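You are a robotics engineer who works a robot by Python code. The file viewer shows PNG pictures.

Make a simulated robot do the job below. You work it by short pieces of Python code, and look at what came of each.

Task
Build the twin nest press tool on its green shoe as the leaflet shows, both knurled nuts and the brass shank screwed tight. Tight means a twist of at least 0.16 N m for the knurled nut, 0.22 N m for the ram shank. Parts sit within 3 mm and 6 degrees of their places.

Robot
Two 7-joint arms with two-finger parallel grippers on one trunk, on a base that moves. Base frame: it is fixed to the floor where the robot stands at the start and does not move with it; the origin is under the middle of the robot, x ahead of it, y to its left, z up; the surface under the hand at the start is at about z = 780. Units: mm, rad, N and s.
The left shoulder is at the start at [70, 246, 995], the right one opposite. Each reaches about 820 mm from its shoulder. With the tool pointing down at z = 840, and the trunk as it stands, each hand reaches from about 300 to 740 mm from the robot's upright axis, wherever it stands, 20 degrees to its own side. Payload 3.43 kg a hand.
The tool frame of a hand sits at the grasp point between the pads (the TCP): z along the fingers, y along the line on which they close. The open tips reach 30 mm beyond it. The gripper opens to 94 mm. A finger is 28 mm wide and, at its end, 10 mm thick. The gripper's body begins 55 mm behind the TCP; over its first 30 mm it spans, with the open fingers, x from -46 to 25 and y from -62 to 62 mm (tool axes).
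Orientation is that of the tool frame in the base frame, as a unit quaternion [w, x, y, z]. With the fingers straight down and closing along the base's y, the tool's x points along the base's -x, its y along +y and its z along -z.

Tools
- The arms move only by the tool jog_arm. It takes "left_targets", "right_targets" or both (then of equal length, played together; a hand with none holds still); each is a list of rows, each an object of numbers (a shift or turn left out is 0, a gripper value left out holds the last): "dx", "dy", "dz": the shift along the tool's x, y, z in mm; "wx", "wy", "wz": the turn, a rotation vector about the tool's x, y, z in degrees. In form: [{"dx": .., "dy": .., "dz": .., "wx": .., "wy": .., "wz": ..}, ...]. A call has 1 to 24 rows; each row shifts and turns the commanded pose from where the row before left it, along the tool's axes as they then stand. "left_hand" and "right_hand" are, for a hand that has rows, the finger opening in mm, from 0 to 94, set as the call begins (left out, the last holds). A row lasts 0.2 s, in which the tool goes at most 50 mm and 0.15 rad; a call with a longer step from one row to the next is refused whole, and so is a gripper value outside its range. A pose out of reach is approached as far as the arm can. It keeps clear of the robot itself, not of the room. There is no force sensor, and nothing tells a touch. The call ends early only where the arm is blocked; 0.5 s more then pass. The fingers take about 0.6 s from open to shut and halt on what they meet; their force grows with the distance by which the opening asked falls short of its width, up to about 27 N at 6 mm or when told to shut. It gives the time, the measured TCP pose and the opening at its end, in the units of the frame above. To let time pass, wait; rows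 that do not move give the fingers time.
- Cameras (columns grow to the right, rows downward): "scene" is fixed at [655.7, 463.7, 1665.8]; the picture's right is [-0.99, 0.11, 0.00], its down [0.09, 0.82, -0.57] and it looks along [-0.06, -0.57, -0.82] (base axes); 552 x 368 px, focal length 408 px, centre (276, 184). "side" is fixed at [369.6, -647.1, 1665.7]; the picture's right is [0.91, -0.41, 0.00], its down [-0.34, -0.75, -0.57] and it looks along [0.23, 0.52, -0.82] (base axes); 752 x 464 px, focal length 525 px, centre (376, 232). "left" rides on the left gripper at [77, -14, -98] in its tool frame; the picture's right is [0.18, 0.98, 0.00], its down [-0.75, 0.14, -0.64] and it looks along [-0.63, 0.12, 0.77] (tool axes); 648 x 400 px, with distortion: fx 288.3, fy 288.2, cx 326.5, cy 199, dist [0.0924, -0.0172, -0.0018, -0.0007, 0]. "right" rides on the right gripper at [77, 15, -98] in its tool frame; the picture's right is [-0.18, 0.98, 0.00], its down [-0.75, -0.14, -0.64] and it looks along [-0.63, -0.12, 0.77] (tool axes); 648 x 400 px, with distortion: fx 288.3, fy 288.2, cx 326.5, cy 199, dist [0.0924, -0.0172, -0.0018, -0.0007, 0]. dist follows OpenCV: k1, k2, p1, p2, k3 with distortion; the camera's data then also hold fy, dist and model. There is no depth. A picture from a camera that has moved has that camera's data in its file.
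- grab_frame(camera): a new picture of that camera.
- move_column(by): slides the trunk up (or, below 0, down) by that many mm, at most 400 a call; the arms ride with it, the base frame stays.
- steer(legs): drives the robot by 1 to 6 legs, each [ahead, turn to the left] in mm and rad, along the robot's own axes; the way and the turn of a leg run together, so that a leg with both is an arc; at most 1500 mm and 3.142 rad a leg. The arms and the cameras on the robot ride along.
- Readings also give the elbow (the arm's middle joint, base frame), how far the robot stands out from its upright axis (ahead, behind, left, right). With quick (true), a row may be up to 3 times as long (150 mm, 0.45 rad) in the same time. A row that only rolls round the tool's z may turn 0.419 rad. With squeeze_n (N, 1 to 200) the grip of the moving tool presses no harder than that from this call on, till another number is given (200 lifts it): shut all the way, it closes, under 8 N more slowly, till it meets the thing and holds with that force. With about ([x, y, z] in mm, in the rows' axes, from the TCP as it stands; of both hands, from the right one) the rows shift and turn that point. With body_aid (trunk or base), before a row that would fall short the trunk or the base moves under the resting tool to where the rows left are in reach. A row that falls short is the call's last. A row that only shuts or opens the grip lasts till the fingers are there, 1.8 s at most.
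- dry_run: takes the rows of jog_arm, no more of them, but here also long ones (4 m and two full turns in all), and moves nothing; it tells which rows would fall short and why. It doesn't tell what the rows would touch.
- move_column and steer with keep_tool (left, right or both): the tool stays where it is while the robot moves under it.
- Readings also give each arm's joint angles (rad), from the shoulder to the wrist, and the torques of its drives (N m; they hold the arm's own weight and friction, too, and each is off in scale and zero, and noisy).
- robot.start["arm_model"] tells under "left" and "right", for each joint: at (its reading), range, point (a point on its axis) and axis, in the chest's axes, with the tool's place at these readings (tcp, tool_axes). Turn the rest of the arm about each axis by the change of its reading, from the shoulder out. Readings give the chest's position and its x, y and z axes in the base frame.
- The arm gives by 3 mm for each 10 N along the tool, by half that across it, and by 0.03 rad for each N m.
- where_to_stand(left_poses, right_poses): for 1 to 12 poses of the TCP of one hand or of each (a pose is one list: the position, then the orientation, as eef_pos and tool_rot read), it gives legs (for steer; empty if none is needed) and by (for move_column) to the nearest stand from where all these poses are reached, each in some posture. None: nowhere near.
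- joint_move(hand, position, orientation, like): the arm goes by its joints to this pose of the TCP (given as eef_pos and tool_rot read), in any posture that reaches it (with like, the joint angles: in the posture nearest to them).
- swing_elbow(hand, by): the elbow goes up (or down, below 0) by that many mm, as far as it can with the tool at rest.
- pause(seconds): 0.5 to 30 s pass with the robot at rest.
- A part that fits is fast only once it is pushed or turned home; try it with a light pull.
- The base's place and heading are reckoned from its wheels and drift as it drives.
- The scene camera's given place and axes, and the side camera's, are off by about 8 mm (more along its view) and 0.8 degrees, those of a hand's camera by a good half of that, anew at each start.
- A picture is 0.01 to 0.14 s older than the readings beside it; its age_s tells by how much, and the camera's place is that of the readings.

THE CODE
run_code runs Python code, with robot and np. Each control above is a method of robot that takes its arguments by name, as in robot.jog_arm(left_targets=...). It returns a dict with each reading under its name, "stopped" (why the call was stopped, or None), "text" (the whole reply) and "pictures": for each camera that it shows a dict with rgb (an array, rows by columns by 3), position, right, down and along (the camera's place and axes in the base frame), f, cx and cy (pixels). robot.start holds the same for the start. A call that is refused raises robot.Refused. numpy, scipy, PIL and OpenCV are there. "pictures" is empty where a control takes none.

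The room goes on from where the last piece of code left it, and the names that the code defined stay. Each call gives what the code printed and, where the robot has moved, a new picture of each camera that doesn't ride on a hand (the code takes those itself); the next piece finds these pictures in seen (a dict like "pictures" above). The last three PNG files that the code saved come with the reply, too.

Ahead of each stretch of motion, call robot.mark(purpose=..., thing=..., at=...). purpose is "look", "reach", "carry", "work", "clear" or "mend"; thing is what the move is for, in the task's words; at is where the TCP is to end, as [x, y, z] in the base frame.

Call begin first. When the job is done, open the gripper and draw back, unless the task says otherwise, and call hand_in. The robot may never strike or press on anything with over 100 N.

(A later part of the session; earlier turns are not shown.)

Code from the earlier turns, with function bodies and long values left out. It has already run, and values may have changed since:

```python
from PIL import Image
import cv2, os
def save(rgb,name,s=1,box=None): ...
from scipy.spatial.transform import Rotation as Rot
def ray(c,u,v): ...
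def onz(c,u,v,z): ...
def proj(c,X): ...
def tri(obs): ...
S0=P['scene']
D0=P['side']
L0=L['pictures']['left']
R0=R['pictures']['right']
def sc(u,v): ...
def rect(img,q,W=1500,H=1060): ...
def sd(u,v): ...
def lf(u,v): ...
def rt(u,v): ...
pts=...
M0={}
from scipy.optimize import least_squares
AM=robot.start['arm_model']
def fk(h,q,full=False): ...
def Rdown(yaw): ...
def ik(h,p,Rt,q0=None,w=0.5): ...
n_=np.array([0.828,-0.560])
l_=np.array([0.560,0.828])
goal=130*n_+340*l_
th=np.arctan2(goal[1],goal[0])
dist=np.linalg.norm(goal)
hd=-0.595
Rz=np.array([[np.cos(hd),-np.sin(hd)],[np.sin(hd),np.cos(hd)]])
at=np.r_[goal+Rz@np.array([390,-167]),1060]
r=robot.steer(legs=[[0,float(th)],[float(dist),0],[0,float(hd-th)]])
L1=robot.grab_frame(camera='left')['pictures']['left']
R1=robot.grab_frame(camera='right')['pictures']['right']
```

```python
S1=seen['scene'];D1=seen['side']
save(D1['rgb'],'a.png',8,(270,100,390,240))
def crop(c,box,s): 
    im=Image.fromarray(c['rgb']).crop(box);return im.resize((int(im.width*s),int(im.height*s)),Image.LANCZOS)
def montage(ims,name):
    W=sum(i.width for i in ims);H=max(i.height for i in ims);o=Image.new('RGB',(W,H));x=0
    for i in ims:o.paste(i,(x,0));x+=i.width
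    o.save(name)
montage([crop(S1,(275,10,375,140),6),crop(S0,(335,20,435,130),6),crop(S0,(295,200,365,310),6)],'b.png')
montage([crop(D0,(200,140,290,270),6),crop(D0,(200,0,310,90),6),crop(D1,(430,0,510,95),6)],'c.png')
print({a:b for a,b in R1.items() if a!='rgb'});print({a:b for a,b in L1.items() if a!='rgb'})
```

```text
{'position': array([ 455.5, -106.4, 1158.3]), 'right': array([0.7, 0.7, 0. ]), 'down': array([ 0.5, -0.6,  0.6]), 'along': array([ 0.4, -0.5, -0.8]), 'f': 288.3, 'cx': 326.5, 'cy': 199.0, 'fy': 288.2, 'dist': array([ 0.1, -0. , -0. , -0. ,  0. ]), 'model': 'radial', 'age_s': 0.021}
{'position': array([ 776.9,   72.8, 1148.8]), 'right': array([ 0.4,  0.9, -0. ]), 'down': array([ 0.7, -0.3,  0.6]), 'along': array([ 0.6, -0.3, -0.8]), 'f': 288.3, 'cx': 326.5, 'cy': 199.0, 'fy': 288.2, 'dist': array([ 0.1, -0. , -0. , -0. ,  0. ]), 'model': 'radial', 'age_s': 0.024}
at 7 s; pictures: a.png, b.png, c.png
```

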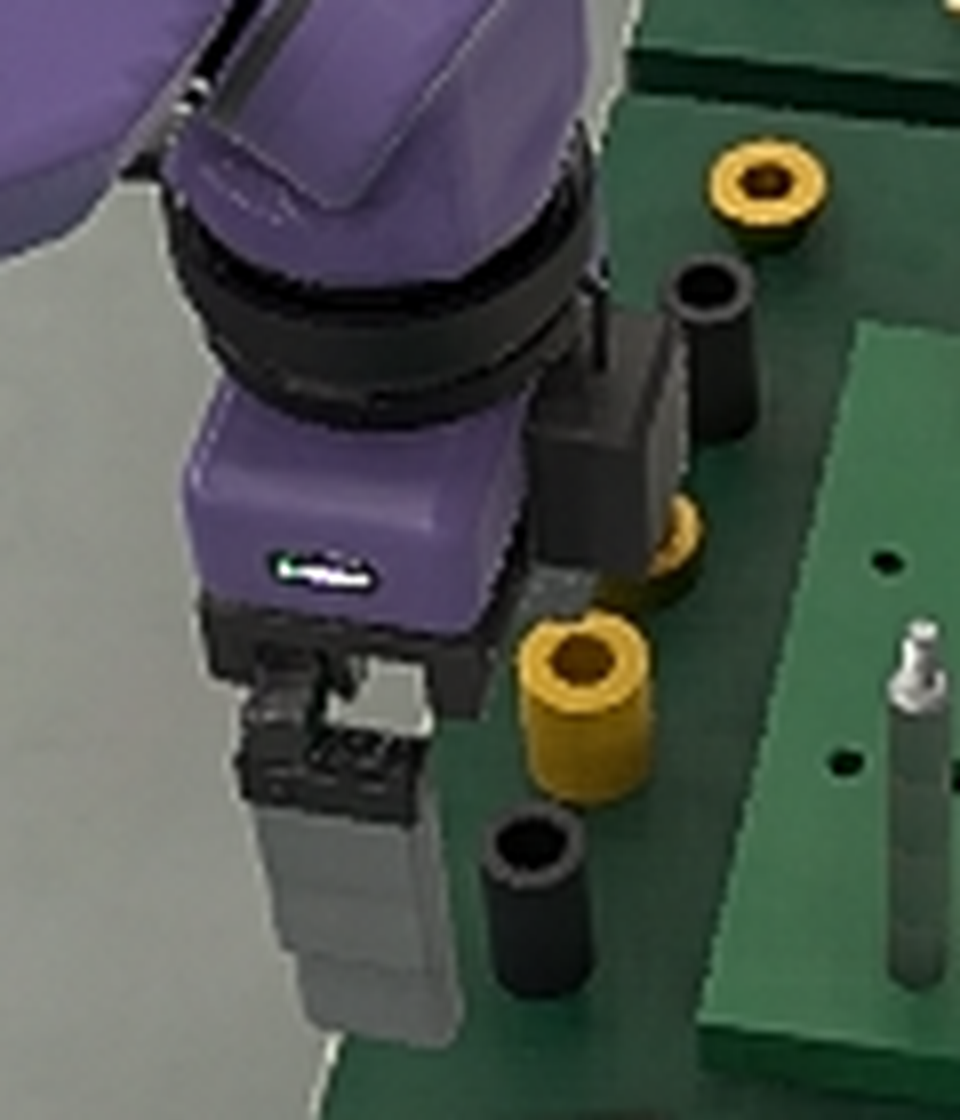

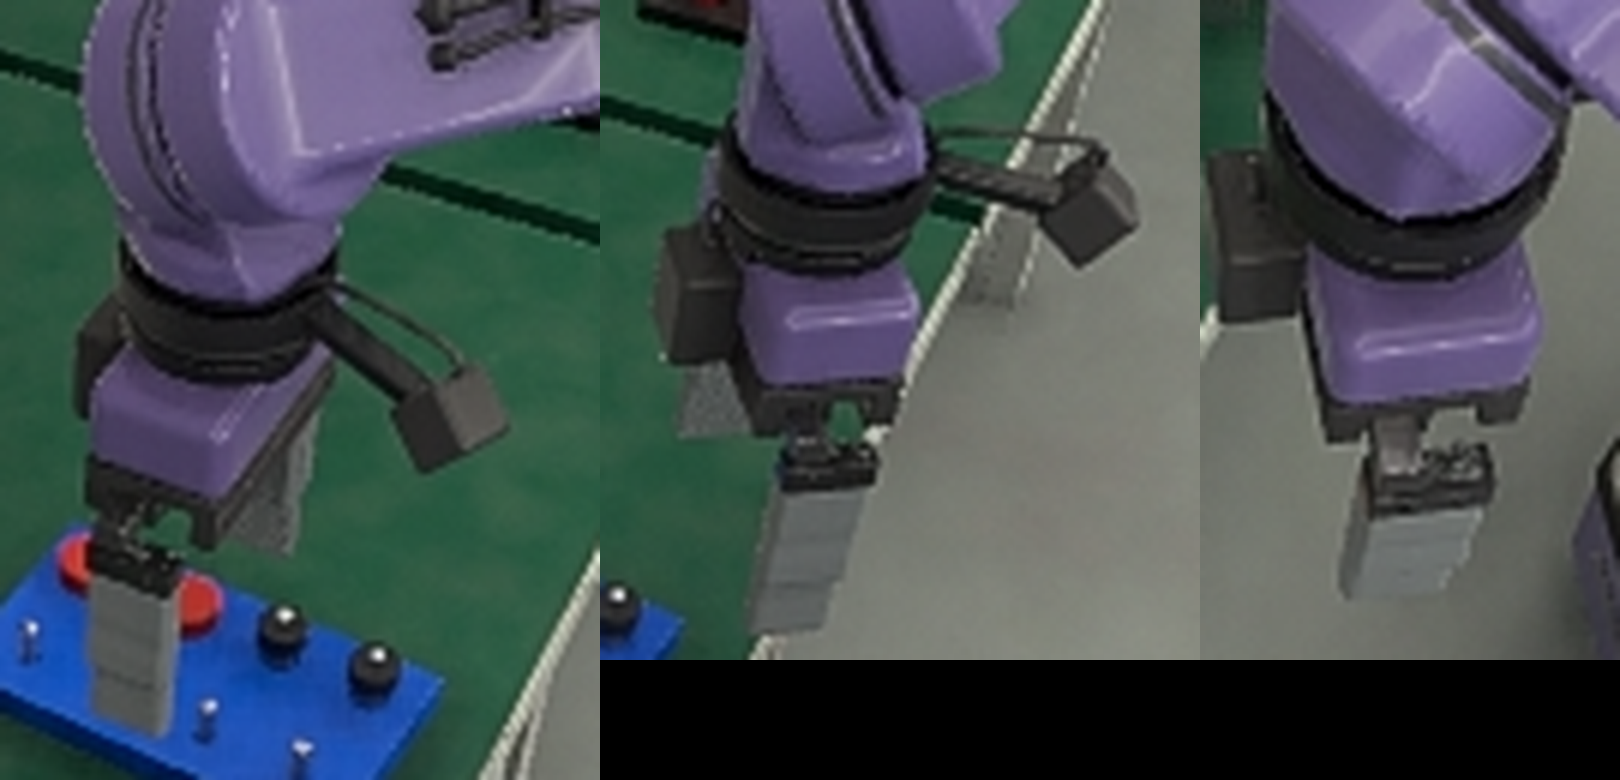

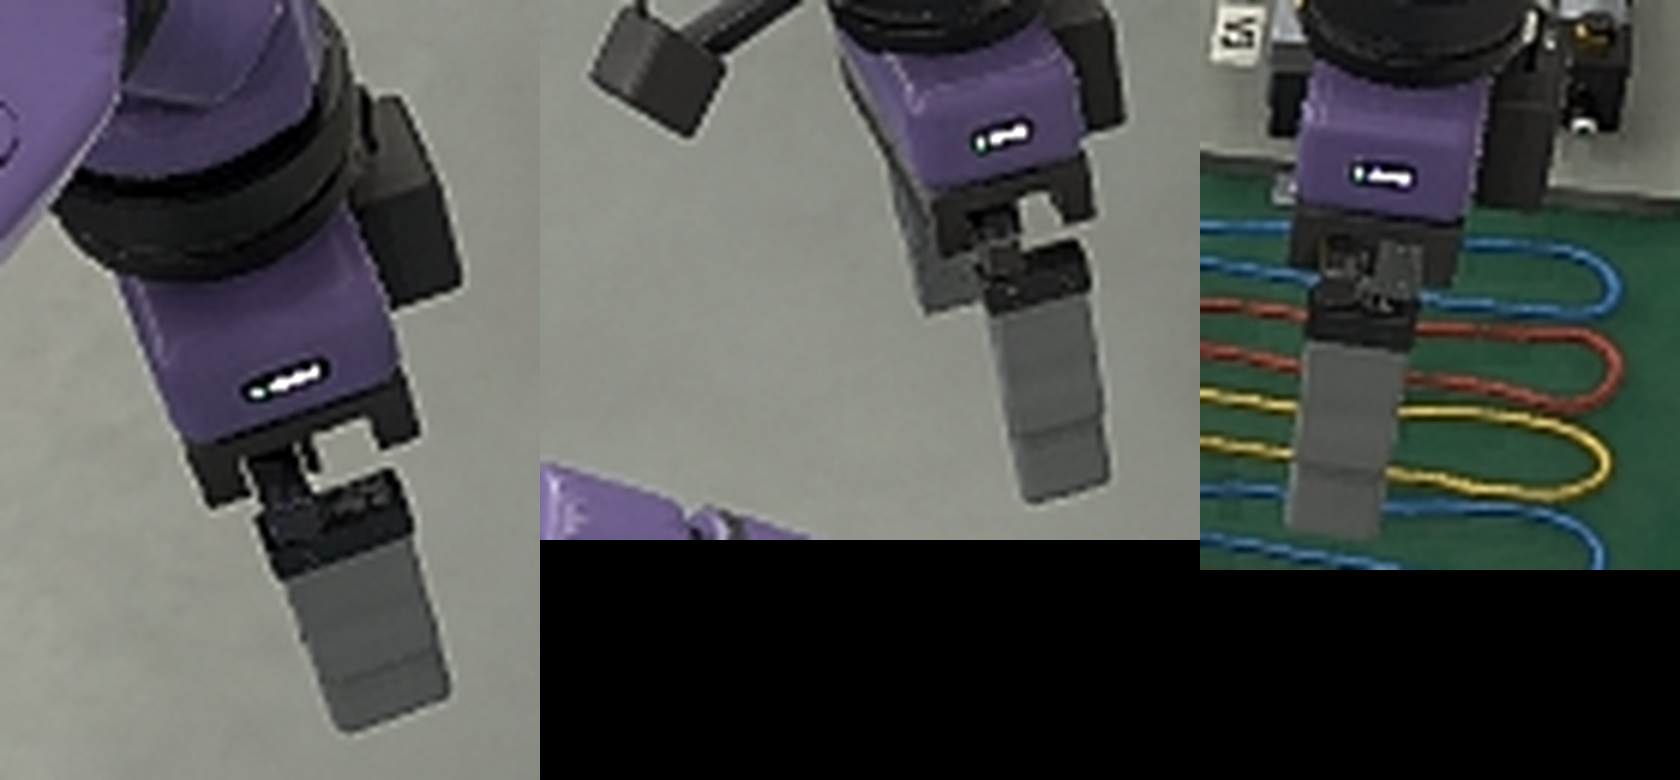

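```python
np.set_printoptions(precision=2,suppress=True,linewidth=170)
AW=np.radians(34.1);RW=cv2.Rodrigues(np.array([0,0,AW]))[0]   # base -> bench frame
def toB(p): return (RW.T@np.array(p,float))
def q2R(q): return Rot.from_quat([q[1],q[2],q[3],q[0]]).as_matrix()
def rv(Rm): return Rot.from_matrix(Rm).as_rotvec()
def Rv(v): return cv2.Rodrigues(np.array(v,float))[0]
def pose(rd,h): return RW@np.array(rd[h+'_eef_pos']),RW@q2R(rd[h+'_tool_rot'])
def camW(c):
    d=dict(c)
    for k in ['position','right','down','along']: d[k]=RW@np.array(c[k])
    return d
def yawof(Rm): return np.degrees(np.arctan2(-Rm[1,0],-Rm[0,0]))
r1=r
for nm,rd,cs in [('start',robot.start,(L0,R0)),('now',r1,(L1,R1))]:
    for h,c in zip(['left','right'],cs):
        p,Rm=pose(rd,h);cw=camW(c)
        Rc=np.c_[cw['right'],cw['down'],cw['along']]
        print(nm,h,p,yawof(Rm),'cam in tool',Rm.T@(cw['position']-p),np.degrees(rv(Rm.T@Rc)))
print(repr(r1['right_eef_pos']),repr(r1['right_tool_rot']),R1['position'].tolist(),R1['right'].tolist(),r1['right_joint angles'])
R1w=camW(R1);L1w=camW(L1)
for k,u,v,z in [('pin1',400,169,808),('pin2',435,250,808),('punch1',275,177,816),('hRn',1046,80,795),('hRm',1033,136,795),('hRf',1023,187,795),('hLn',1206,37,795),('hLm',1184,99,795),('hLf',1163,154,795),('postR',1019,268,923),('nutL',1132,263,790)]:
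    print(k,onz(R1w,u/2,v/2,z))
print('nutL from left',onz(L1w,517/2,75/2,790))
# gripper outline in tool frame
CT={'right':dict(R1,position=np.array([77,15,-98.]),right=np.array([-.18,.98,0]),down=np.array([-.75,-.14,-.64]),along=np.array([-.63,-.12,.77]))}
for u,v in [(313,572),(1058,490),(237,732),(1168,650)]: print(onz(CT['right'],u/2,v/2,-55),onz(CT['right'],u/2,v/2,-68))
for u,v in [(487,313),(517,390),(857,245),(853,330)]: print(onz(CT['right'],u/2,v/2,30))
```

```text
start left [ 342.36  466.44 1051.2 ] 34.10011459155903 cam in tool [ 75.9  -15.4  -99.62] [-33.23 -27.51  75.92]
start right [ 416.6   80.5 1059.8] 34.21459140623779 cam in tool [ 76.87  13.45 -97.37] [-29.03 -35.03  95.97]
now left [ 679.78  506.74 1051.8 ] -1.7911261011782966 cam in tool [ 76.9  -13.31 -97.  ] [-33.21 -27.59  75.73]
now right [ 512.2   149.94 1059.6 ] -1.6467491785560808 cam in tool [ 75.59  15.02 -98.91] [-29.03 -34.7   96.02]
[508.2, -163.0, 1059.6] [0.001, 0.307, 0.952, -0.001] [455.5, -106.4, 1158.3] [0.7225, 0.6913, 0.0013] [2.962, 0.585, 0.719, 1.887, 0.03, -1.848, 1.351]
pin1 [523.43  -1.29 808.  ]
pin2 [573.47  -4.84 808.  ]
punch1 [512.96 -67.58 816.  ]
hRn [560.49 359.2  795.  ]
hRm [589.11 358.95 795.  ]
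hRf [618.79 359.64 795.  ]
hLn [559.57 431.45 795.  ]
hLm [588.63 431.88 795.  ]
hLf [617.63 431.48 795.  ]
postR [591.64 297.3  923.  ]
nutL [692.28 440.24 790.  ]
nutL from left [685.94 434.13 790.  ]
[ 21.9  -38.06 -55.  ] [ 38.56 -22.02 -68.  ]
[ 21.41  48.39 -55.  ] [ 38.22  38.3  -68.  ]
[-17.25 -73.6  -55.  ] [ 11.25 -46.81 -68.  ]
[-15.58  69.76 -55.  ] [ 12.41  53.2  -68.  ]
[  7.41 -41.16  30.  ]
[-17.92 -42.19  30.  ]
[ 9.07 50.18 30.  ]
[-14.62  50.22  30.  ]
at 7 s; pictures: none, as the robot has not moved
```

```python
from scipy.spatial.transform import Slerp
CMD={h:list(pose(r1,h)) for h in ['left','right']}
for h in CMD: CMD[h][1]=Rdown(-1.72)
LAST={'rd':r1};LOG=[];VIEWS=[]
def path_pts(p0,wps,rad=25):
    P=[np.array(p0,float)]+[np.array(w,float) for w in wps];out=[P[0]]
    for i in range(1,len(P)-1):
        a,b,c=P[i-1:i+2];la=np.linalg.norm(b-a);lc=np.linalg.norm(c-b)
        if la<1e-6 or lc<1e-6: continue
        d=min(rad,la*0.5,lc*0.5);s=b+(a-b)/la*d;e=b+(c-b)/lc*d
        for t in np.linspace(0,1,9): out.append((1-t)**2*s+2*t*(1-t)*b+t*t*e)
    out.append(P[-1]);return np.array(out)
def ease(n):
    if n<=2: return np.arange(1,n+1)/n
    v=np.minimum(np.minimum((np.arange(n)+1)/2.2,(n-np.arange(n))/2.6),1);return np.cumsum(v)/v.sum()
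def plan(h,wps,yaw=None,v=42,n=None,rad=25,rot=(0,1),Rend=None):
    p0,Ra=CMD[h];pts=path_pts(p0,wps,rad);s=np.r_[0,np.cumsum(np.linalg.norm(np.diff(pts,axis=0),axis=1))]
    if Rend is not None: w=rv(Rend@Ra.T)
    elif yaw is None: w=np.zeros(3)
    else: w=np.array([0,0,np.radians(yaw-YAW[h])])
    for k in ([n] if n else range(1,60)):
        f=ease(k);pp=np.c_[[np.interp(f*s[-1],s,pts[:,i]) for i in range(3)]].T if s[-1]>0 else np.tile(p0,(k,1))
        g=np.clip((f-rot[0])/(rot[1]-rot[0]),0,1)
        if np.diff(np.r_[0,f]).max()*s[-1]<=v and np.diff(np.r_[0,g]).max()*np.linalg.norm(w)<=0.146: break
    return [(pp[i],Rv(w*g[i])@Ra) for i in range(k)]
def rows_of(h,poses):
    p,Rm=CMD[h];rows=[]
    for pp,RR in poses:
        d=Rm.T@(pp-p);w=np.degrees(rv(Rm.T@RR))
        rows.append(dict(zip(['dx','dy','dz','wx','wy','wz'],[round(float(x),4) for x in np.r_[d,w]])));p,Rm=pp,RR
    return rows
YAW={h:-1.72 for h in CMD}
def track(h,poses):
    for pp,RR in poses:
        YAW[h]+=(yawof(RR)-yawof(CMD[h][1])+180)%360-180;CMD[h]=[pp,RR]
def status(rd,hs):
    for h in hs:
        p,Rm=pose(rd,h);print(f"t={rd['t']} {h} cmd",CMD[h][0],f"yaw {YAW[h]:.1f} err",p-CMD[h][0],'rot',np.degrees(rv(Rm@CMD[h][1].T)),'w',rd[h+'_width'],'q7',rd[h+'_joint angles'][6],'tq',rd[h+'_joint torques'],'stop',rd['stopped'])
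def run(plans,width={},quiet=False,**kw):
    n=max(len(p) for p in plans.values())
    plans={h:p+[p[-1]]*(n-len(p)) for h,p in plans.items()}
    for i in range(0,n,24):
        a=dict(kw)
        for h,p in plans.items():
            a[h+'_targets']=rows_of(h,p[i:i+24])
            if h in width: a[h+'_hand']=float(width[h])
        rd=robot.jog_arm(**a)
        for h,p in plans.items(): track(h,p[i:i+24])
        LAST['rd']=rd
        for h in plans: LOG.append((h,CMD[h][0].copy(),CMD[h][1].copy(),{k:v for k,v in rd.items() if k!='pictures'}))
        if rd['stopped']: print('STOPPED',rd['text']);break
    if not quiet: status(rd,plans)
    return rd
def go(h,wps,yaw=None,w=None,v=42,n=None,rad=25,rot=(0,1),Rend=None,**kw):
    return run({h:plan(h,wps,yaw,v,n,rad,rot,Rend)},{} if w is None else {h:w},**kw)
def mark(purpose,thing,p): robot.mark(purpose=purpose,thing=thing,at=[round(float(x),1) for x in toB(p)])
def snap(h,show=None):
    c=robot.grab_frame(camera=h)['pictures'][h]
    V=dict(h=h,cam=camW(c),rgb=c['rgb'],rd={k:v for k,v in LAST['rd'].items() if k!='pictures'},cmd=(CMD[h][0].copy(),CMD[h][1].copy()),id=len(VIEWS));VIEWS.append(V)
    if show: save(c['rgb'],show,2)
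    return V
for h,c in [('left',L1),('right',R1)]:
    VIEWS.append(dict(h=h,cam=camW(c),rgb=c['rgb'],rd=r1,cmd=(CMD[h][0].copy(),CMD[h][1].copy()),id=len(VIEWS)))
mark('reach','dowel pin',[524,-5,875])
pr=plan('right',[[524,-5,930],[524,-5,875]],yaw=20,rad=40)
pl=plan('left',[[540,640,1020]],yaw=0,n=len(pr))
rd=run({'right':pr,'left':pl},{'right':30})
print(rd['text'],rd['pictures'].keys())
V=snap('right','r.png');V=snap('left','l.png')
```

```text
t=9.4 right cmd [524.  -5. 875.] yaw 20.0 err [ 2.73  0.78 -0.6 ] rot [-0.1  -0.05 -0.15] w 29.6 q7 0.991 tq [10.47, -7.76, 7.17, -1.72, 0.01, -0.03, 0.06] stop None
t=9.4 left cmd [ 540.  640. 1020.] yaw -0.0 err [0.23 0.26 1.  ] rot [ 0.18 -0.19  0.13] w 93.9 q7 1.396 tq [10.0, -8.16, 7.13, -3.96, -0.13, -0.1, 0.16] stop None
t: 9.4
left_eef_pos: [806.3, 227.3, 1021.0]
left_tool_rot: [0.002, 0.292, 0.956, 0.001]
left_width: 93.9
left_joint angles: [2.958, 1.075, 0.62, 1.941, -0.222, -2.147, 1.396]
left_joint torques: [10.0, -8.16, 7.13, -3.96, -0.13, -0.1, 0.16]
left_elbow: [678.9, 528.6, 1139.4]
right_eef_pos: [433.8, -298.8, 874.4]
right_tool_rot: [0.0, 0.124, 0.992, -0.001]
right_width: 29.6
right_joint angles: [2.482, 1.346, 0.819, 2.149, -0.71, -1.946, 0.991]
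right_joint torques: [10.47, -7.76, 7.17, -1.72, 0.01, -0.03, 0.06]
right_elbow: [97.1, -304.1, 1050.5]
left joints allow a turn about the tool's z of: [5.061, -1.571]
right joints allow a turn about the tool's z of: [2.269, -4.014]
trunk travel left (down, up): [-575.0, 265.0]
robot x, y, heading: [290.1, 203.8, -0.619]
stands out: [459.0, 272.0, 571.0, 597.0]
chest position: [291.7, 200.2, 995.0]
chest axes: [[0.8117, -0.5841, -0.0002], [0.5841, 0.8117, 0.0002], [0.0, -0.0002, 1.0]] dict_keys([])
at 9 s; pictures: scene, side, r.png, l.png
```

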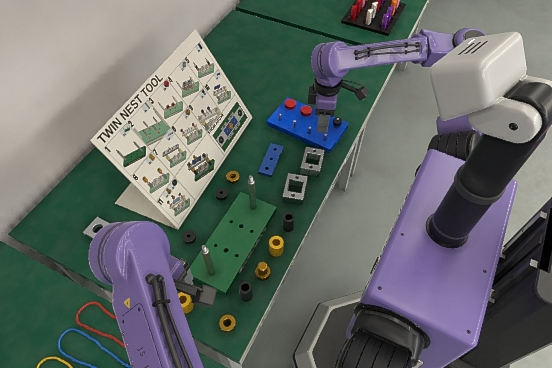

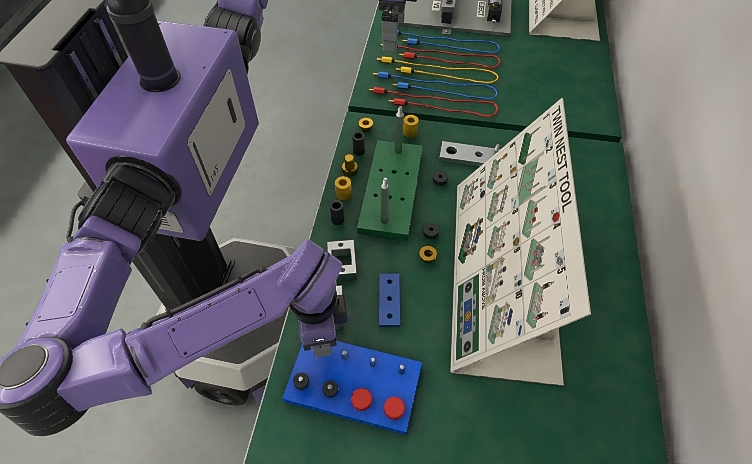

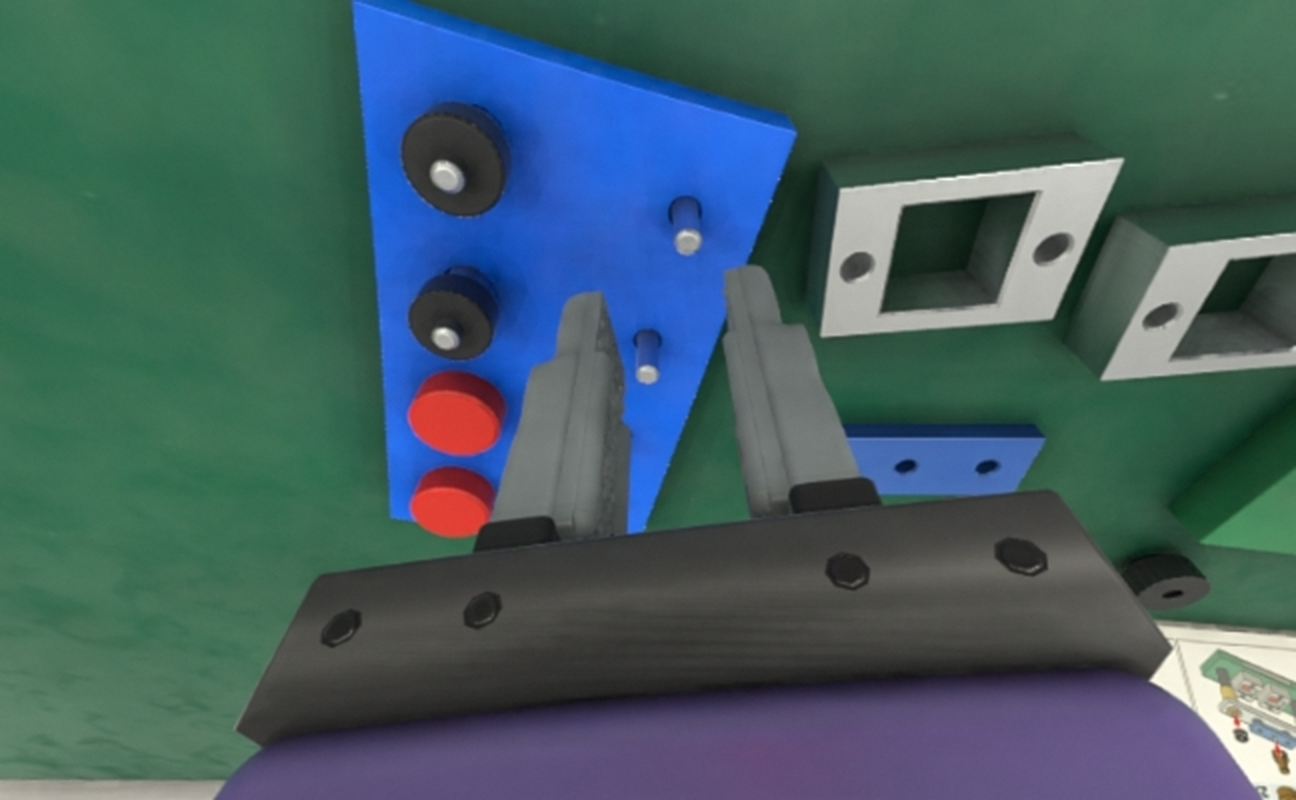

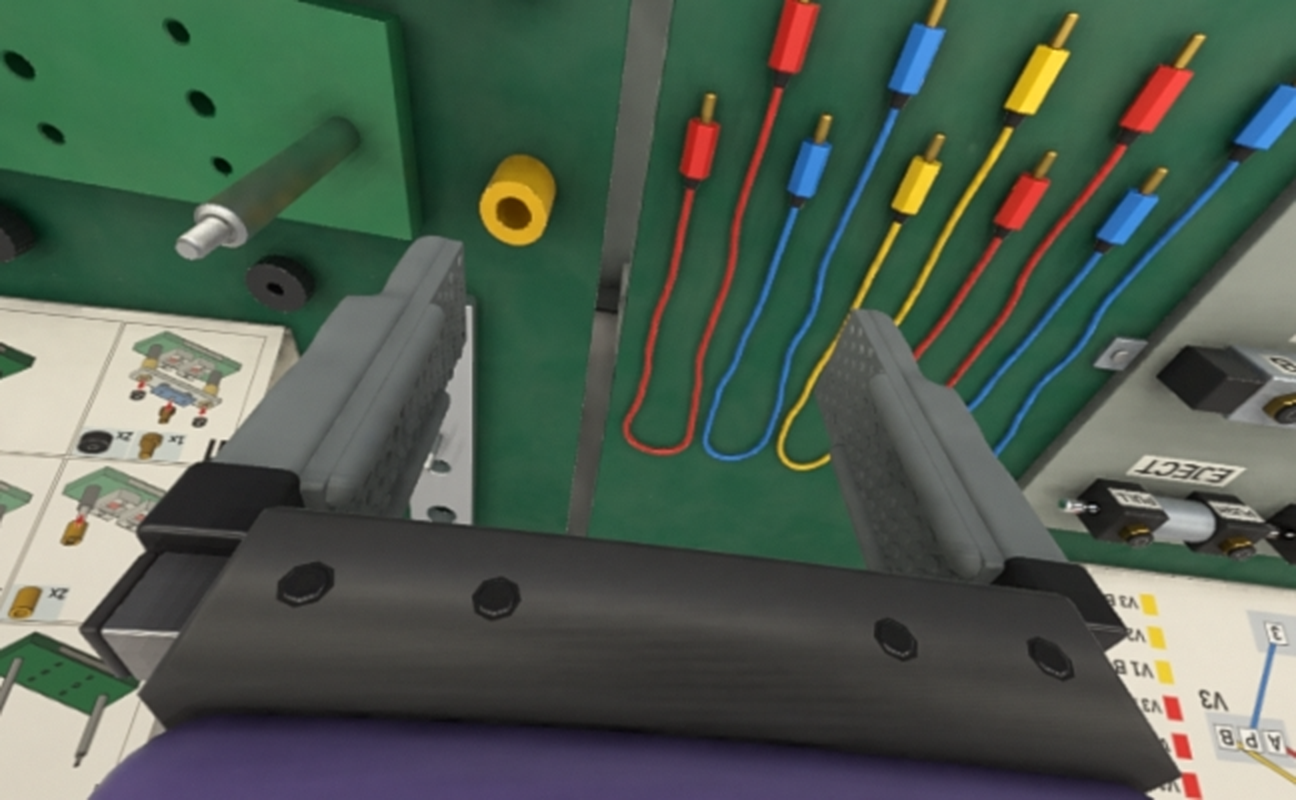

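```python
def avg(V,n=5):
    a=[V['rgb'].astype(float)]+[robot.grab_frame(camera=V['h'])['pictures'][V['h']]['rgb'].astype(float) for i in range(n-1)]
    print('frame sd',np.std(a,axis=0).mean());return np.mean(a,0).round().astype(np.uint8)
V2=VIEWS[2];t=avg(V2,4)
c=robot.grab_frame(camera='right')['pictures']['right'];print(camW(c)['position'],V2['cam']['position'])
save(t,'a.png',8,(270,80,420,220))
save(t,'b.png',6,(390,55,648,200))
save(t,'c.png',8,(185,35,275,190))
```

```text
frame sd 4.393556858677204
[450.07 -15.67 972.3 ] [450.07 -15.67 972.3 ]
at 9 s; pictures: a.png, b.png, c.png
```

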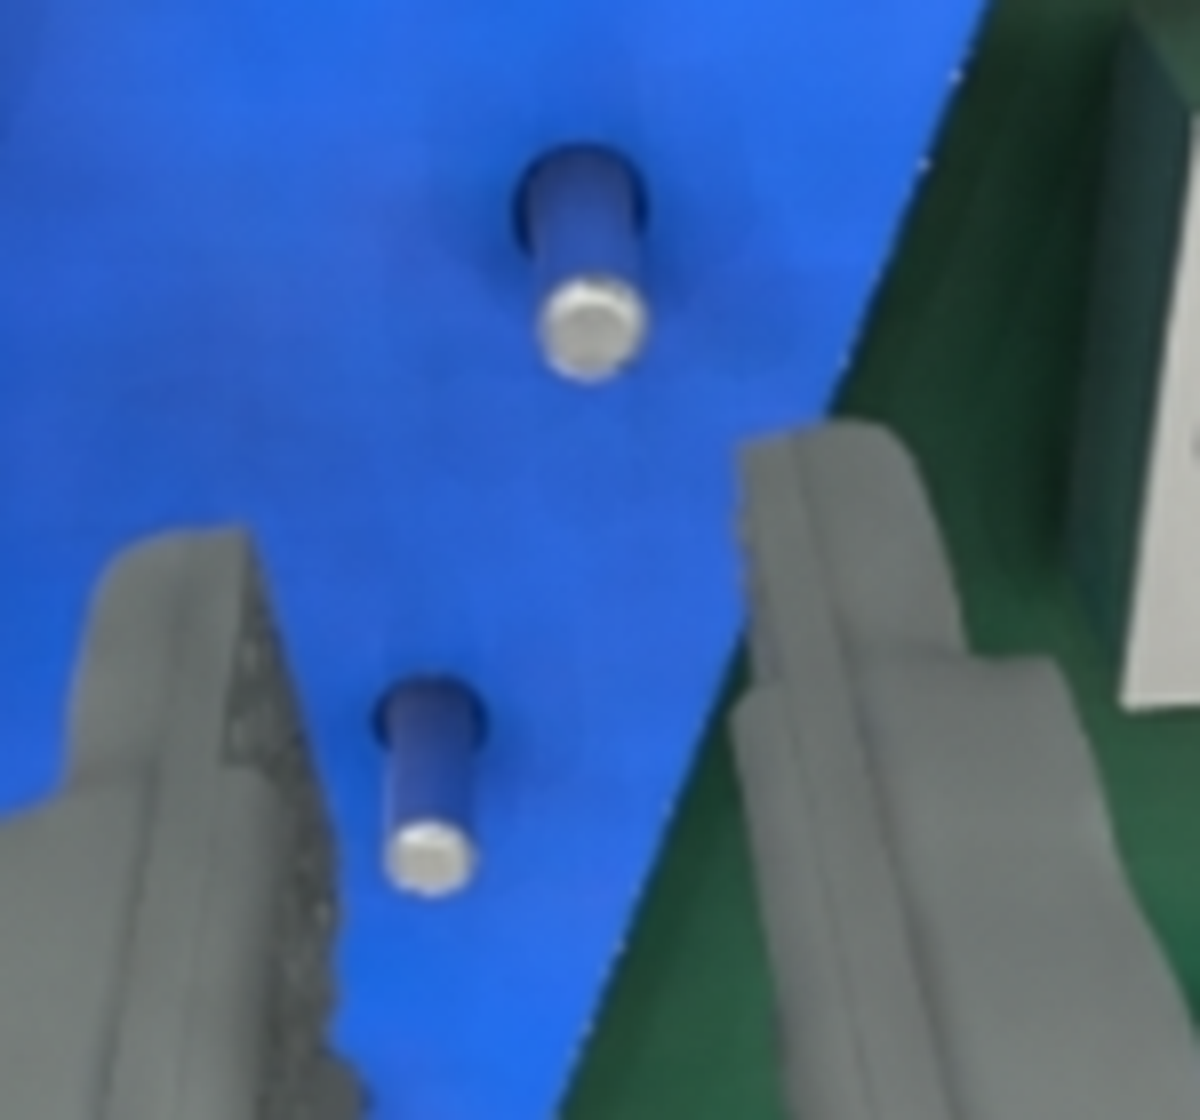

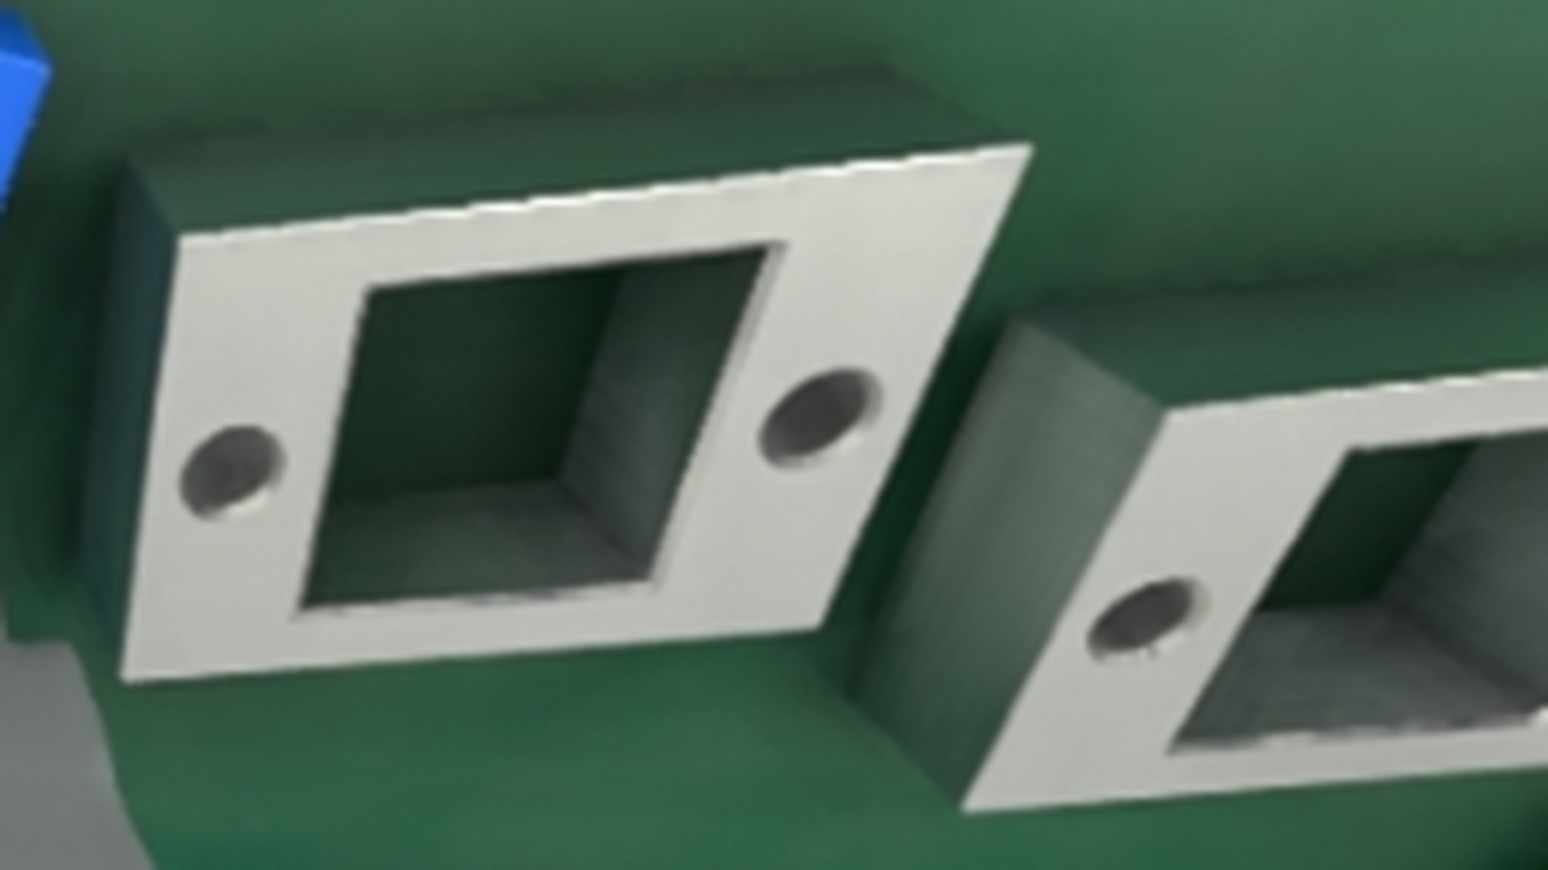

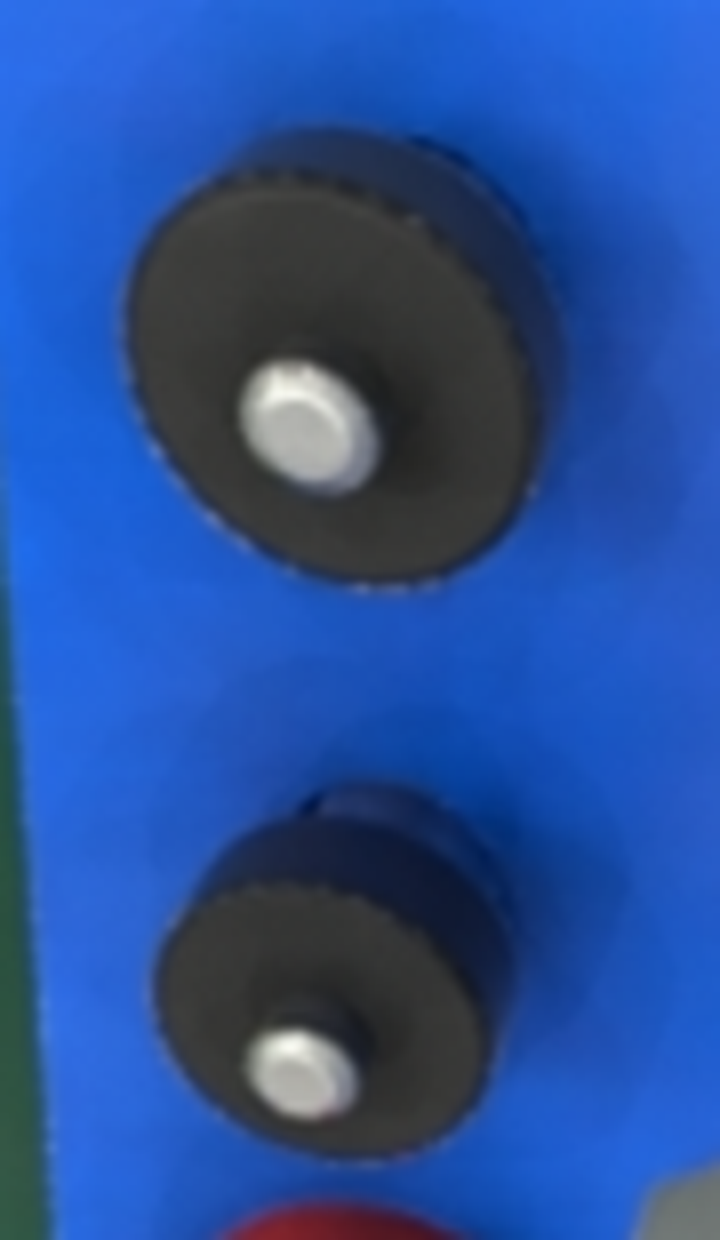

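```python
from scipy.ndimage import map_coordinates, gaussian_filter1d
from PIL import ImageDraw
V2['rgb']=t;VIEWS[3]['rgb']=avg(VIEWS[3],4)
PAR={};PRI={};FEAT={};MEAS={}
def par(n,v,s=50): PAR[n]=float(v);PRI[n]=(float(v),s)
def pars(o,s=50,**k):
    for n,v in k.items(): par(o+'.'+n,v,s)
for h,c in [('left',L0),('right',R0)]:
    VIEWS.append(dict(h=h,cam=camW(c),rgb=c['rgb'],rd=robot.start,cmd=None,id=len(VIEWS),odo=True))
MNT={}
for h in ['left','right']:
    rs=[];ts=[]
    for V in VIEWS:
        if V['h']==h:
            p,Rm=pose(V['rd'],h);c=V['cam'];rs.append(Rm.T@np.c_[c['right'],c['down'],c['along']])
    MNT[h]=(np.array([77,15 if h=='right' else -14,-98.]),Rot.from_matrix(rs).mean().as_matrix())
    pars('he'+h,4,x=0,y=0,z=0);pars('he'+h,0.008,u=0,v=0,w=0)
pars('odo',15,x=0,y=0);pars('odo',0.02,w=0)
def initview(V):
    h=V['h'];p,Rm=pose(V['rd'],h);c=V['cam'];Rc=Rot.from_matrix(np.c_[c['right'],c['down'],c['along']]).as_matrix()
    R2=Rc@MNT[h][1].T;p2=c['position']-R2@MNT[h][0]
    V['pa'],V['pb'],V['Ra'],V['Rb']=p,p2,Rm,R2
    V['p0']=(p+p2)/2;V['R0']=Rot.from_matrix([Rm,R2]).mean().as_matrix()
    pars('v%d'%V['id'],0.6,x=0,y=0,z=0);pars('v%d'%V['id'],0.0018,u=0,v=0,w=0)
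for V in VIEWS: initview(V)
def vnames(V):
    n=['v%d.%s'%(V['id'],k) for k in 'xyzuvw']+['he%s.%s'%(V['h'],k) for k in 'xyzuvw']
    return n+['odo.x','odo.y','odo.w'] if V.get('odo') else n
def vtool(V,G=PAR):
    o='v%d.'%V['id'];p=V['p0']+[G[o+'x'],G[o+'y'],G[o+'z']];Rm=Rv([G[o+'u'],G[o+'v'],G[o+'w']])@V['R0']
    if V.get('odo'):
        Q=Rv([0,0,G['odo.w']]);c=np.array([550,300,0.]);p=Q@(p-c)+c+[G['odo.x'],G['odo.y'],0];Rm=Q@Rm
    return p,Rm
def mount(h,G=PAR):
    o='he%s.'%h;return MNT[h][0]+[G[o+'x'],G[o+'y'],G[o+'z']],Rv([G[o+'u'],G[o+'v'],G[o+'w']])@MNT[h][1]
def mkcam(p,Rc): return dict(position=p,right=Rc[:,0],down=Rc[:,1],along=Rc[:,2],f=288.3,fy=288.2,cx=326.5,cy=199.,dist=R0['dist'])
def vcam(V,G=PAR):
    p,Rm=vtool(V,G);t,Rc=mount(V['h'],G);return mkcam(p+Rm@t,Rm@Rc)
class Rec(dict):
    def __init__(s): s.n=[]
    def __getitem__(s,k):
        if k not in s.n: s.n.append(k)
        return PAR[k]
def feat(key,fn,kind,tool=None):
    g=Rec();fn(g,np.array([0.3]),np.array([0,0,2000.]));FEAT[key]=dict(fn=fn,names=g.n,kind=kind,tool=tool)
def ev(G,e): return e(G) if callable(e) else (G[e] if isinstance(e,str) else e)
def loc(G,o,x,y,z):
    x,y,z=ev(G,x),ev(G,y),ev(G,z)
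    if o is None: return np.array([x,y,z])
    if o+'.yaw' in PAR:
        a=np.radians(G[o+'.yaw']);c,s=np.cos(a),np.sin(a);x,y=c*x-s*y,s*x+c*y
    return np.array([G[o+'.x']+x,G[o+'.y']+y,z])
def circ(key,o,x,y,z,r,tool=None):
    def fn(G,t,cp):
        c=loc(G,o,x,y,z);a=2*np.pi*t;return c+ev(G,r)*np.c_[np.cos(a),np.sin(a),0*a]
    feat(key,fn,'c',tool);feat(key+'@',lambda G,t,cp:loc(G,o,x,y,z)[None]+0*t[:,None],'p',tool)
def line(key,o,A,B,tool=None):
    feat(key,lambda G,t,cp:loc(G,o,*A)[None]*(1-t[:,None])+loc(G,o,*B)[None]*t[:,None],'l',tool)
    feat(key+'@',lambda G,t,cp:loc(G,o,*A)[None]+0*t[:,None],'p',tool)
def sil(key,o,x,y,z0,z1,r,tool=None):
    for nm,sg in [('a',1),('b',-1)]:
        def fn(G,t,cp,sg=sg):
            c=loc(G,o,x,y,z0);d=cp[:2]-c[:2];D=np.hypot(*d);rr=ev(G,r);a=np.arctan2(d[1],d[0])+sg*np.arccos(min(1,rr/D))
            return np.c_[0*t+c[0]+rr*np.cos(a),0*t+c[1]+rr*np.sin(a),c[2]+(ev(G,z1)-c[2])*t]
        feat(key+nm,fn,'l',tool)
def mul(n,k): return lambda G:ev(G,n)*k
def add(n,k): return lambda G:ev(G,n)+ev(G,k)
def rectf(key,o,lx,ly,z):
    C=[(-.5,-.5),(.5,-.5),(.5,.5),(-.5,.5)]   # corners 0 near-right,1 far-right,2 far-left,3 near-left
    for i in range(4):
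        a,b=C[i],C[(i+1)%4];line(f'{key}.e{i}',o,(mul(lx,a[0]),mul(ly,a[1]),z),(mul(lx,b[0]),mul(ly,b[1]),z))
def fcam(V,F,G=PAR):
    if F['tool']: return mkcam(*mount(V['h'],G))
    return vcam(V,G)
def fproj(V,key,t,G=PAR,c=None):
    F=FEAT[key];c=c or fcam(V,F,G);return proj(c,F['fn'](G,t,c['position']))
def click(V,key,u,v,s=1.0):
    MEAS[(V['id'],key+'@')]=dict(t=np.zeros(2),px=np.array([[u,v],[u,v]])-0.0,n=np.eye(2),s=s)
def solve(views=None,free=None,it=6,show=False):
    ms=[(VIEWS[i],k,m) for (i,k),m in MEAS.items() if (views is None or i in views) and len(m['t'])]
    ok=(lambda n:True) if free is None else (free if callable(free) else (lambda n:n.startswith(tuple(free))))
    names=sorted({n for V,k,m in ms for n in vnames(V)+FEAT[k]['names'] if ok(n) and PRI[n][1]>0});ix={n:i for i,n in enumerate(names)}
    eps=lambda n:1e-5 if (n[-2:] in('.u','.v','.w')) else 1e-3
    for _ in range(it):
        H=np.diag([1/PRI[n][1]**2 for n in names]);g=np.array([(PAR[n]-PRI[n][0])/PRI[n][1]**2 for n in names]);cache={};allr=[]
        for V,k,m in ms:
            F=FEAT[k];ck=(V['id'],bool(F['tool']))
            if ck not in cache:
                cs={}
                for n in vnames(V):
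                    if n in ix and not(F['tool'] and not n.startswith('he')):
                        o=PAR[n];PAR[n]=o+eps(n);cs[n]=fcam(V,F);PAR[n]=o
                cache[ck]=(fcam(V,F),cs)
            c0,cs=cache[ck];f=lambda c:((fproj(V,k,m['t'],PAR,c)-m['px'])*m['n']).sum(1)
            r0=f(c0);m['r']=r0;J=[];ii=[]
            for n,c in cs.items(): J.append((f(c)-r0)/eps(n));ii.append(ix[n])
            for n in F['names']:
                if n in ix:
                    o=PAR[n];PAR[n]=o+eps(n);J.append((f(c0)-r0)/eps(n));PAR[n]=o;ii.append(ix[n])
            if not ii: continue
            J=np.array(J).T;sc_=m['s']*(6 if F['kind']=='p' else 0.7);w=1/m['s']**2/(1+(r0/sc_)**2)
            H[np.ix_(ii,ii)]+=J.T@(J*w[:,None]);g[ii]+=J.T@(w*r0);allr.append(r0)
        d=-np.linalg.solve(H,g)
        for n,x in zip(names,d): PAR[n]+=x
    global SD;SD=dict(zip(names,np.sqrt(np.diag(np.linalg.inv(H)))));allr=np.concatenate(allr)
    if show: print('n',len(allr),'median|r|',round(np.median(abs(allr)),3),'rms',round(np.sqrt(np.mean(allr**2)),3))
def pr(*pre):
    for o in pre: print(' '.join(f"{n}={PAR[n]*(57.3 if n[-2:] in('.u','.v','.w') else 1):.2f}"+(f"({SD[n]*(57.3 if n[-2:] in('.u','.v','.w') else 1):.2f})" if n in SD else '') for n in PAR if n.startswith(o)))
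# model
pars('rack',x=588,y=-38,yaw=-4.5,lx=200,ly=116,z=789);rectf('rack','rack','rack.lx','rack.ly','rack.z')
pars('pin',z=808);par('pin.r',3.9,0.3)
for i in range(4):
    pars(f'pin{i}',x=523+49.8*i,y=-3-4*i);circ(f'pin{i}',f'pin{i}',0,0,'pin.z','pin.r')
pars('pun',z=808,zt=817,r=14);par('pun.rt',3.9,.5);pars('red',z=797,r=18)
for i in range(2):
    pars(f'pun{i}',x=513+50*i,y=-68-4*i);circ(f'pun{i}',f'pun{i}',0,0,'pun.z','pun.r');circ(f'pun{i}t',f'pun{i}',0,0,'pun.zt','pun.rt')
    pars(f'red{i}',x=615+55*i,y=-76-4*i);circ(f'red{i}',f'red{i}',0,0,'red.z','red.r')
pars('nest',z=798,lx=50,ly=76,d=29,r=5)
for i,(x,y) in enumerate([(521,88),(524,192)]):
    o=f'nest{i}';pars(o,x=x,y=y,yaw=14.5);rectf(o,o,'nest.lx','nest.ly','nest.z')
    circ(o+'.h0',o,0,mul('nest.d',-1),'nest.z','nest.r');circ(o+'.h1',o,0,'nest.d','nest.z','nest.r')
pars('blue',x=629,y=128,yaw=9.5,lx=40,ly=106,z=781,d=36,r=5,rm=5);rectf('blue','blue','blue.lx','blue.ly','blue.z')
for i in range(3): circ(f'blue.h{i}','blue',0,mul('blue.d',i-1),'blue.z','blue.rm' if i==1 else 'blue.r')
pars('shoe',x=589,y=395,yaw=0,lx=104,ly=248,z=794,dx=29,dy=36,r=4.5,rm=5,py=98,pz=923,sz=908);par('shoe.pr',8,1);par('shoe.tr',4,1)
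rectf('shoe','shoe','shoe.lx','shoe.ly','shoe.z')
for s,sg in [('R',-1),('L',1)]:
    for k,kx in [('n',-1),('m',0),('f',1)]: circ(f'h{s}{k}','shoe',mul('shoe.dx',kx),mul('shoe.dy',sg),'shoe.z','shoe.rm' if k=='m' else 'shoe.r')
    circ(f'post{s}.top','shoe',0,mul('shoe.py',sg),'shoe.pz','shoe.tr');circ(f'post{s}.sh','shoe',0,mul('shoe.py',sg),'shoe.sz','shoe.pr');circ(f'post{s}.foot','shoe',0,mul('shoe.py',sg),'shoe.z','shoe.pr')
    sil(f'post{s}.s','shoe',0,mul('shoe.py',sg),'shoe.z','shoe.sz','shoe.pr')
pars('nut',z=790,r=15,rh=4);pars('nutL',x=690,y=438);pars('nutR',x=688,y=292)
for o in ['nutL','nutR']: circ(o,o,0,0,'nut.z','nut.r');circ(o+'.h',o,0,0,'nut.z','nut.rh')
pars('bush',z=792,r=16,rh=9);pars('bushR',x=689,y=235);pars('bushL',x=502,y=570)
for o in ['bushL','bushR']: circ(o,o,0,0,'bush.z','bush.r');circ(o+'.h',o,0,0,'bush.z','bush.rh')
pars('yel',z=815,r=17,rh=9);pars('yelR',x=491,y=364);pars('yelL',x=606,y=577)
for o in ['yelL','yelR']: circ(o,o,0,0,'yel.z','yel.r');circ(o+'.h',o,0,0,'yel.z','yel.rh')
pars('slv',z=826,r=13,rh=9);pars('slvR',x=493,y=295);pars('slvL',x=499,y=495)
for o in ['slvL','slvR']: circ(o,o,0,0,'slv.z','slv.r');circ(o+'.h',o,0,0,'slv.z','slv.rh')
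pars('plate',x=804,y=525,yaw=0,lx=240,ly=46,z=784,D=98,d=36,R=12,r=8,zs=815);rectf('plate','plate','plate.lx','plate.ly','plate.z')
for i,(x,rr) in enumerate([(mul('plate.D',-1),'plate.R'),(mul('plate.d',-1),'plate.r'),('plate.d','plate.r'),('plate.D','plate.R')]): circ(f'plate.h{i}','plate',x,0,'plate.z',rr)
circ('plate.stud','plate',0,0,'plate.zs',4)
CL={5:{'rack.e0':(329,54),'rack.e3':(541,170),'rack.e1':(279,343),'pin0':(480,207),'pin1':(455,272),'pin2':(434,329),'pun0t':(357,145),'pun1t':(341,223),'red0':(337,277),'red1':(324,337),'nest0.h0':(569,243),'nest0.h1':(657,258),'nest1.h0':(709,303),'nest1.h1':(788,315),'nest0.e0':(557,203),'nest0.e1':(553,278),'nest0.e2':(662,295),'nest0.e3':(677,223),'blue.h0':(568,365),'blue.h1':(612,374),'blue.h2':(655,382),'bushR':(697,465),'nutR':(753,481),'hRn':(878,436),'hRf':(858,457),'shoe.e1':(757,445),'bushL':(1165,436),'slvL':(1122,433)},
1:{'rack.e0':(223,119),'rack.e3':(435,94),'pin0':(400,169),'pin1':(435,250),'pun0t':(275,177),'pun1t':(323,260),'red0':(373,317),'nest0.h0':(505,151),'nest0.h1':(591,103),'nest1.h0':(683,117),'nest1.h1':(781,59),'nest0.e0':(463,115),'nest0.e1':(520,199),'nest0.e2':(627,138),'nest0.e3':(583,44),'blue.h0':(609,287),'blue.h1':(655,271),'blue.h2':(704,253),'blue.e1':(598,317),'blue.e2':(737,266),'bushR':(814,319),'hRn':(1046,80),'hRm':(1033,136),'hRf':(1023,187),'hLn':(1206,37),'hLm':(1184,99),'hLf':(1163,154),'postR.top':(1019,268),'postR.sh':(1002,251),'shoe.e0':(872,80),'nutL':(1132,263),'plate.h0':(1274,252),'plate.h1':(1232,331),'plate.h2':(1191,405),'plate.stud':(1247,399)},
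2:{'rack.e0':(353,3),'rack.e3':(796,133),'rack.e1':(390,517),'pin0':(688,242),'pin1':(647,374),'pun0t':(447,176),'pun1t':(445,338),'red0':(455,419),'red1':(452,507),'nest0.h0':(857,267),'nest0.h1':(1053,249),'nest1.h0':(1162,315),'nest0.e0':(840,188),'nest0.e1':(821,337),'nest0.e2':(1053,319),'nest0.e3':(1124,158),'nest1.e0':(1169,246),'nest1.e1':(1100,380),'blue.h1':(906,466),'blue.h2':(988,467),'blue.e3':(1046,437),'nutR':(1173,594),'shoe.e1':(1200,544)},
3:{'hLn':(176,31),'hLm':(201,103),'hLf':(221,166),'hRm':(19,65),'hRf':(51,133),'postL.top':(189,248),'postL.sh':(219,226),'shoe.e2':(411,239),'shoe.e3':(386,20),'yelL':(514,212),'nutL':(275,289),'plate.h3':(440,514)},
0:{'nutL':(517,75),'plate.h0':(673,133),'plate.h1':(654,236),'plate.h2':(637,329),'plate.h3':(626,392),'plate.e0':(636,80),'plate.e3':(725,97),'plate.e1':(592,412),'plate.e2':(652,419),'plate.stud':(644,309)},
4:{'hRn':(284,218),'hRm':(265,250),'hRf':(246,279),'shoe.e0':(115,65),'shoe.e3':(527,350),'slvR':(175,45),'slvL':(529,322),'yelR':(340,152),'yelL':(531,455),'bushL':(614,361),'nutR':(92,277)}}
for i,d in CL.items():
    for k,(u,v) in d.items(): click(VIEWS[i],k,u/2,v/2)
solve(show=True,it=8)
for (i,k),m in MEAS.items():
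    if abs(m['r']).max()>1.5: print(i,k,m['r'])
pr('he','odo','rack','pin','pun','red','nest','blue','shoe','nut','bush','yel','slv','plate')
```

```text
frame sd 3.113187654767705
n 238 median|r| 0.207 rms 1.089
5 hRn@ [ 10.91 -11.59]
heleft.x=-1.64(2.71) heleft.y=1.06(2.80) heleft.z=1.65(2.98) heleft.u=-0.16(0.22) heleft.v=0.00(0.26) heleft.w=0.19(0.25) heright.x=3.02(2.65) heright.y=-0.50(2.66) heright.z=-1.09(2.96) heright.u=-0.28(0.18) heright.v=0.01(0.23) heright.w=0.08(0.25)
odo.x=4.56(1.55) odo.y=-3.05(1.54) odo.w=0.56(0.16)
rack.x=590.15(2.73) rack.y=-36.39(2.40) rack.yaw=-4.83(0.33) rack.lx=210.09(2.52) rack.ly=119.52(1.21) rack.z=793.67(3.54)
pin.z=816.21(3.42) pin.r=3.90 pin0.x=517.34(2.57) pin0.y=4.74(2.41) pin1.x=566.39(2.61) pin1.y=0.41(2.38) pin2.x=615.38(3.14) pin2.y=-3.63(2.63) pin3.x=672.40 pin3.y=-15.00
pun.z=808.00 pun.zt=825.01(3.65) pun.r=14.00 pun.rt=3.90 pun0.x=506.69(2.72) pun0.y=-59.41(2.53) pun1.x=556.12(2.81) pun1.y=-63.59(2.52)
red.z=805.78(3.94) red.r=18.00 red0.x=608.16(3.17) red0.y=-68.56(2.56) red1.x=661.88(3.81) red1.y=-72.49(2.57)
nest.z=802.81(3.11) nest.lx=51.43(0.52) nest.ly=75.53(0.55) nest.d=28.88(0.29) nest.r=5.00 nest0.x=516.60(2.38) nest0.y=89.88(2.33) nest0.yaw=14.07(0.38) nest1.x=519.12(2.38) nest1.y=193.82(2.36) nest1.yaw=15.35(0.66)
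blue.x=623.51(2.35) blue.y=129.87(2.24) blue.yaw=9.67(0.83) blue.lx=37.47(1.74) blue.ly=107.53(1.72) blue.z=786.98(3.30) blue.d=36.08(0.67) blue.r=5.00 blue.rm=5.00
shoe.x=584.40(2.37) shoe.y=394.16(2.29) shoe.yaw=0.62(0.27) shoe.lx=103.36(0.97) shoe.ly=248.75(1.33) shoe.z=800.24(3.23) shoe.dx=28.71(0.34) shoe.dy=35.94(0.30) shoe.r=4.50 shoe.rm=5.00 shoe.py=98.45(0.97) shoe.pz=928.88(3.05) shoe.sz=911.94(3.10) shoe.pr=8.00 shoe.tr=4.00
nut.z=797.18(3.35) nut.r=15.00 nut.rh=4.00 nutL.x=685.43(2.55) nutL.y=437.09(2.42) nutR.x=681.10(2.51) nutR.y=293.41(2.39)
bush.z=798.26(4.58) bush.r=16.00 bush.rh=9.00 bushR.x=680.93(3.27) bushR.y=235.37(2.58) bushL.x=492.99(3.11) bushL.y=569.86(3.79)
yel.z=817.15(4.51) yel.r=17.00 yel.rh=9.00 yelR.x=484.64(3.26) yelR.y=364.77(2.59) yelL.x=599.76(3.12) yelL.y=578.23(2.70)
slv.z=828.20(4.14) slv.r=13.00 slv.rh=9.00 slvR.x=486.98(2.88) slvR.y=295.81(2.58) slvL.x=491.51(2.93) slvL.y=496.05(3.12)
plate.x=799.23(2.78) plate.y=521.73(2.72) plate.yaw=-0.98(0.36) plate.lx=241.18(2.43) plate.ly=49.51(1.36) plate.z=792.10(3.89) plate.D=97.52(1.08) plate.d=35.97(0.84) plate.R=12.00 plate.r=8.00 plate.zs=825.45(3.90)
at 9 s; pictures: none, as the robot has not moved
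```

```python
del MEAS[(5,'hRn@')]
def zoom(V,box,s,grid=10):
    im=Image.fromarray(V['rgb']).crop(box).resize(((box[2]-box[0])*s,(box[3]-box[1])*s),Image.BICUBIC);d=ImageDraw.Draw(im)
    if grid:
        for u in range(-(-box[0]//grid)*grid,box[2],grid): x=(u+.5-box[0])*s;d.line([x,0,x,8],fill='yellow');d.text((x+2,8),str(u),fill='yellow')
        for v in range(-(-box[1]//grid)*grid,box[3],grid): y=(v+.5-box[1])*s;d.line([0,y,8,y],fill='yellow');d.text((10,y-5),str(v),fill='yellow')
    return im
montage([zoom(VIEWS[1],(200,140,280,290),8),zoom(VIEWS[1],(415,110,505,260),8)],'a.png')
montage([zoom(VIEWS[3],(165,105,250,265),8),zoom(VIEWS[3],(400,145,490,300),8)],'b.png')
montage([zoom(VIEWS[5],(200,140,280,290),8),zoom(VIEWS[4],(400,145,490,300),8)],'c.png')
```

```text
at 9 s; pictures: a.png, b.png, c.png
```

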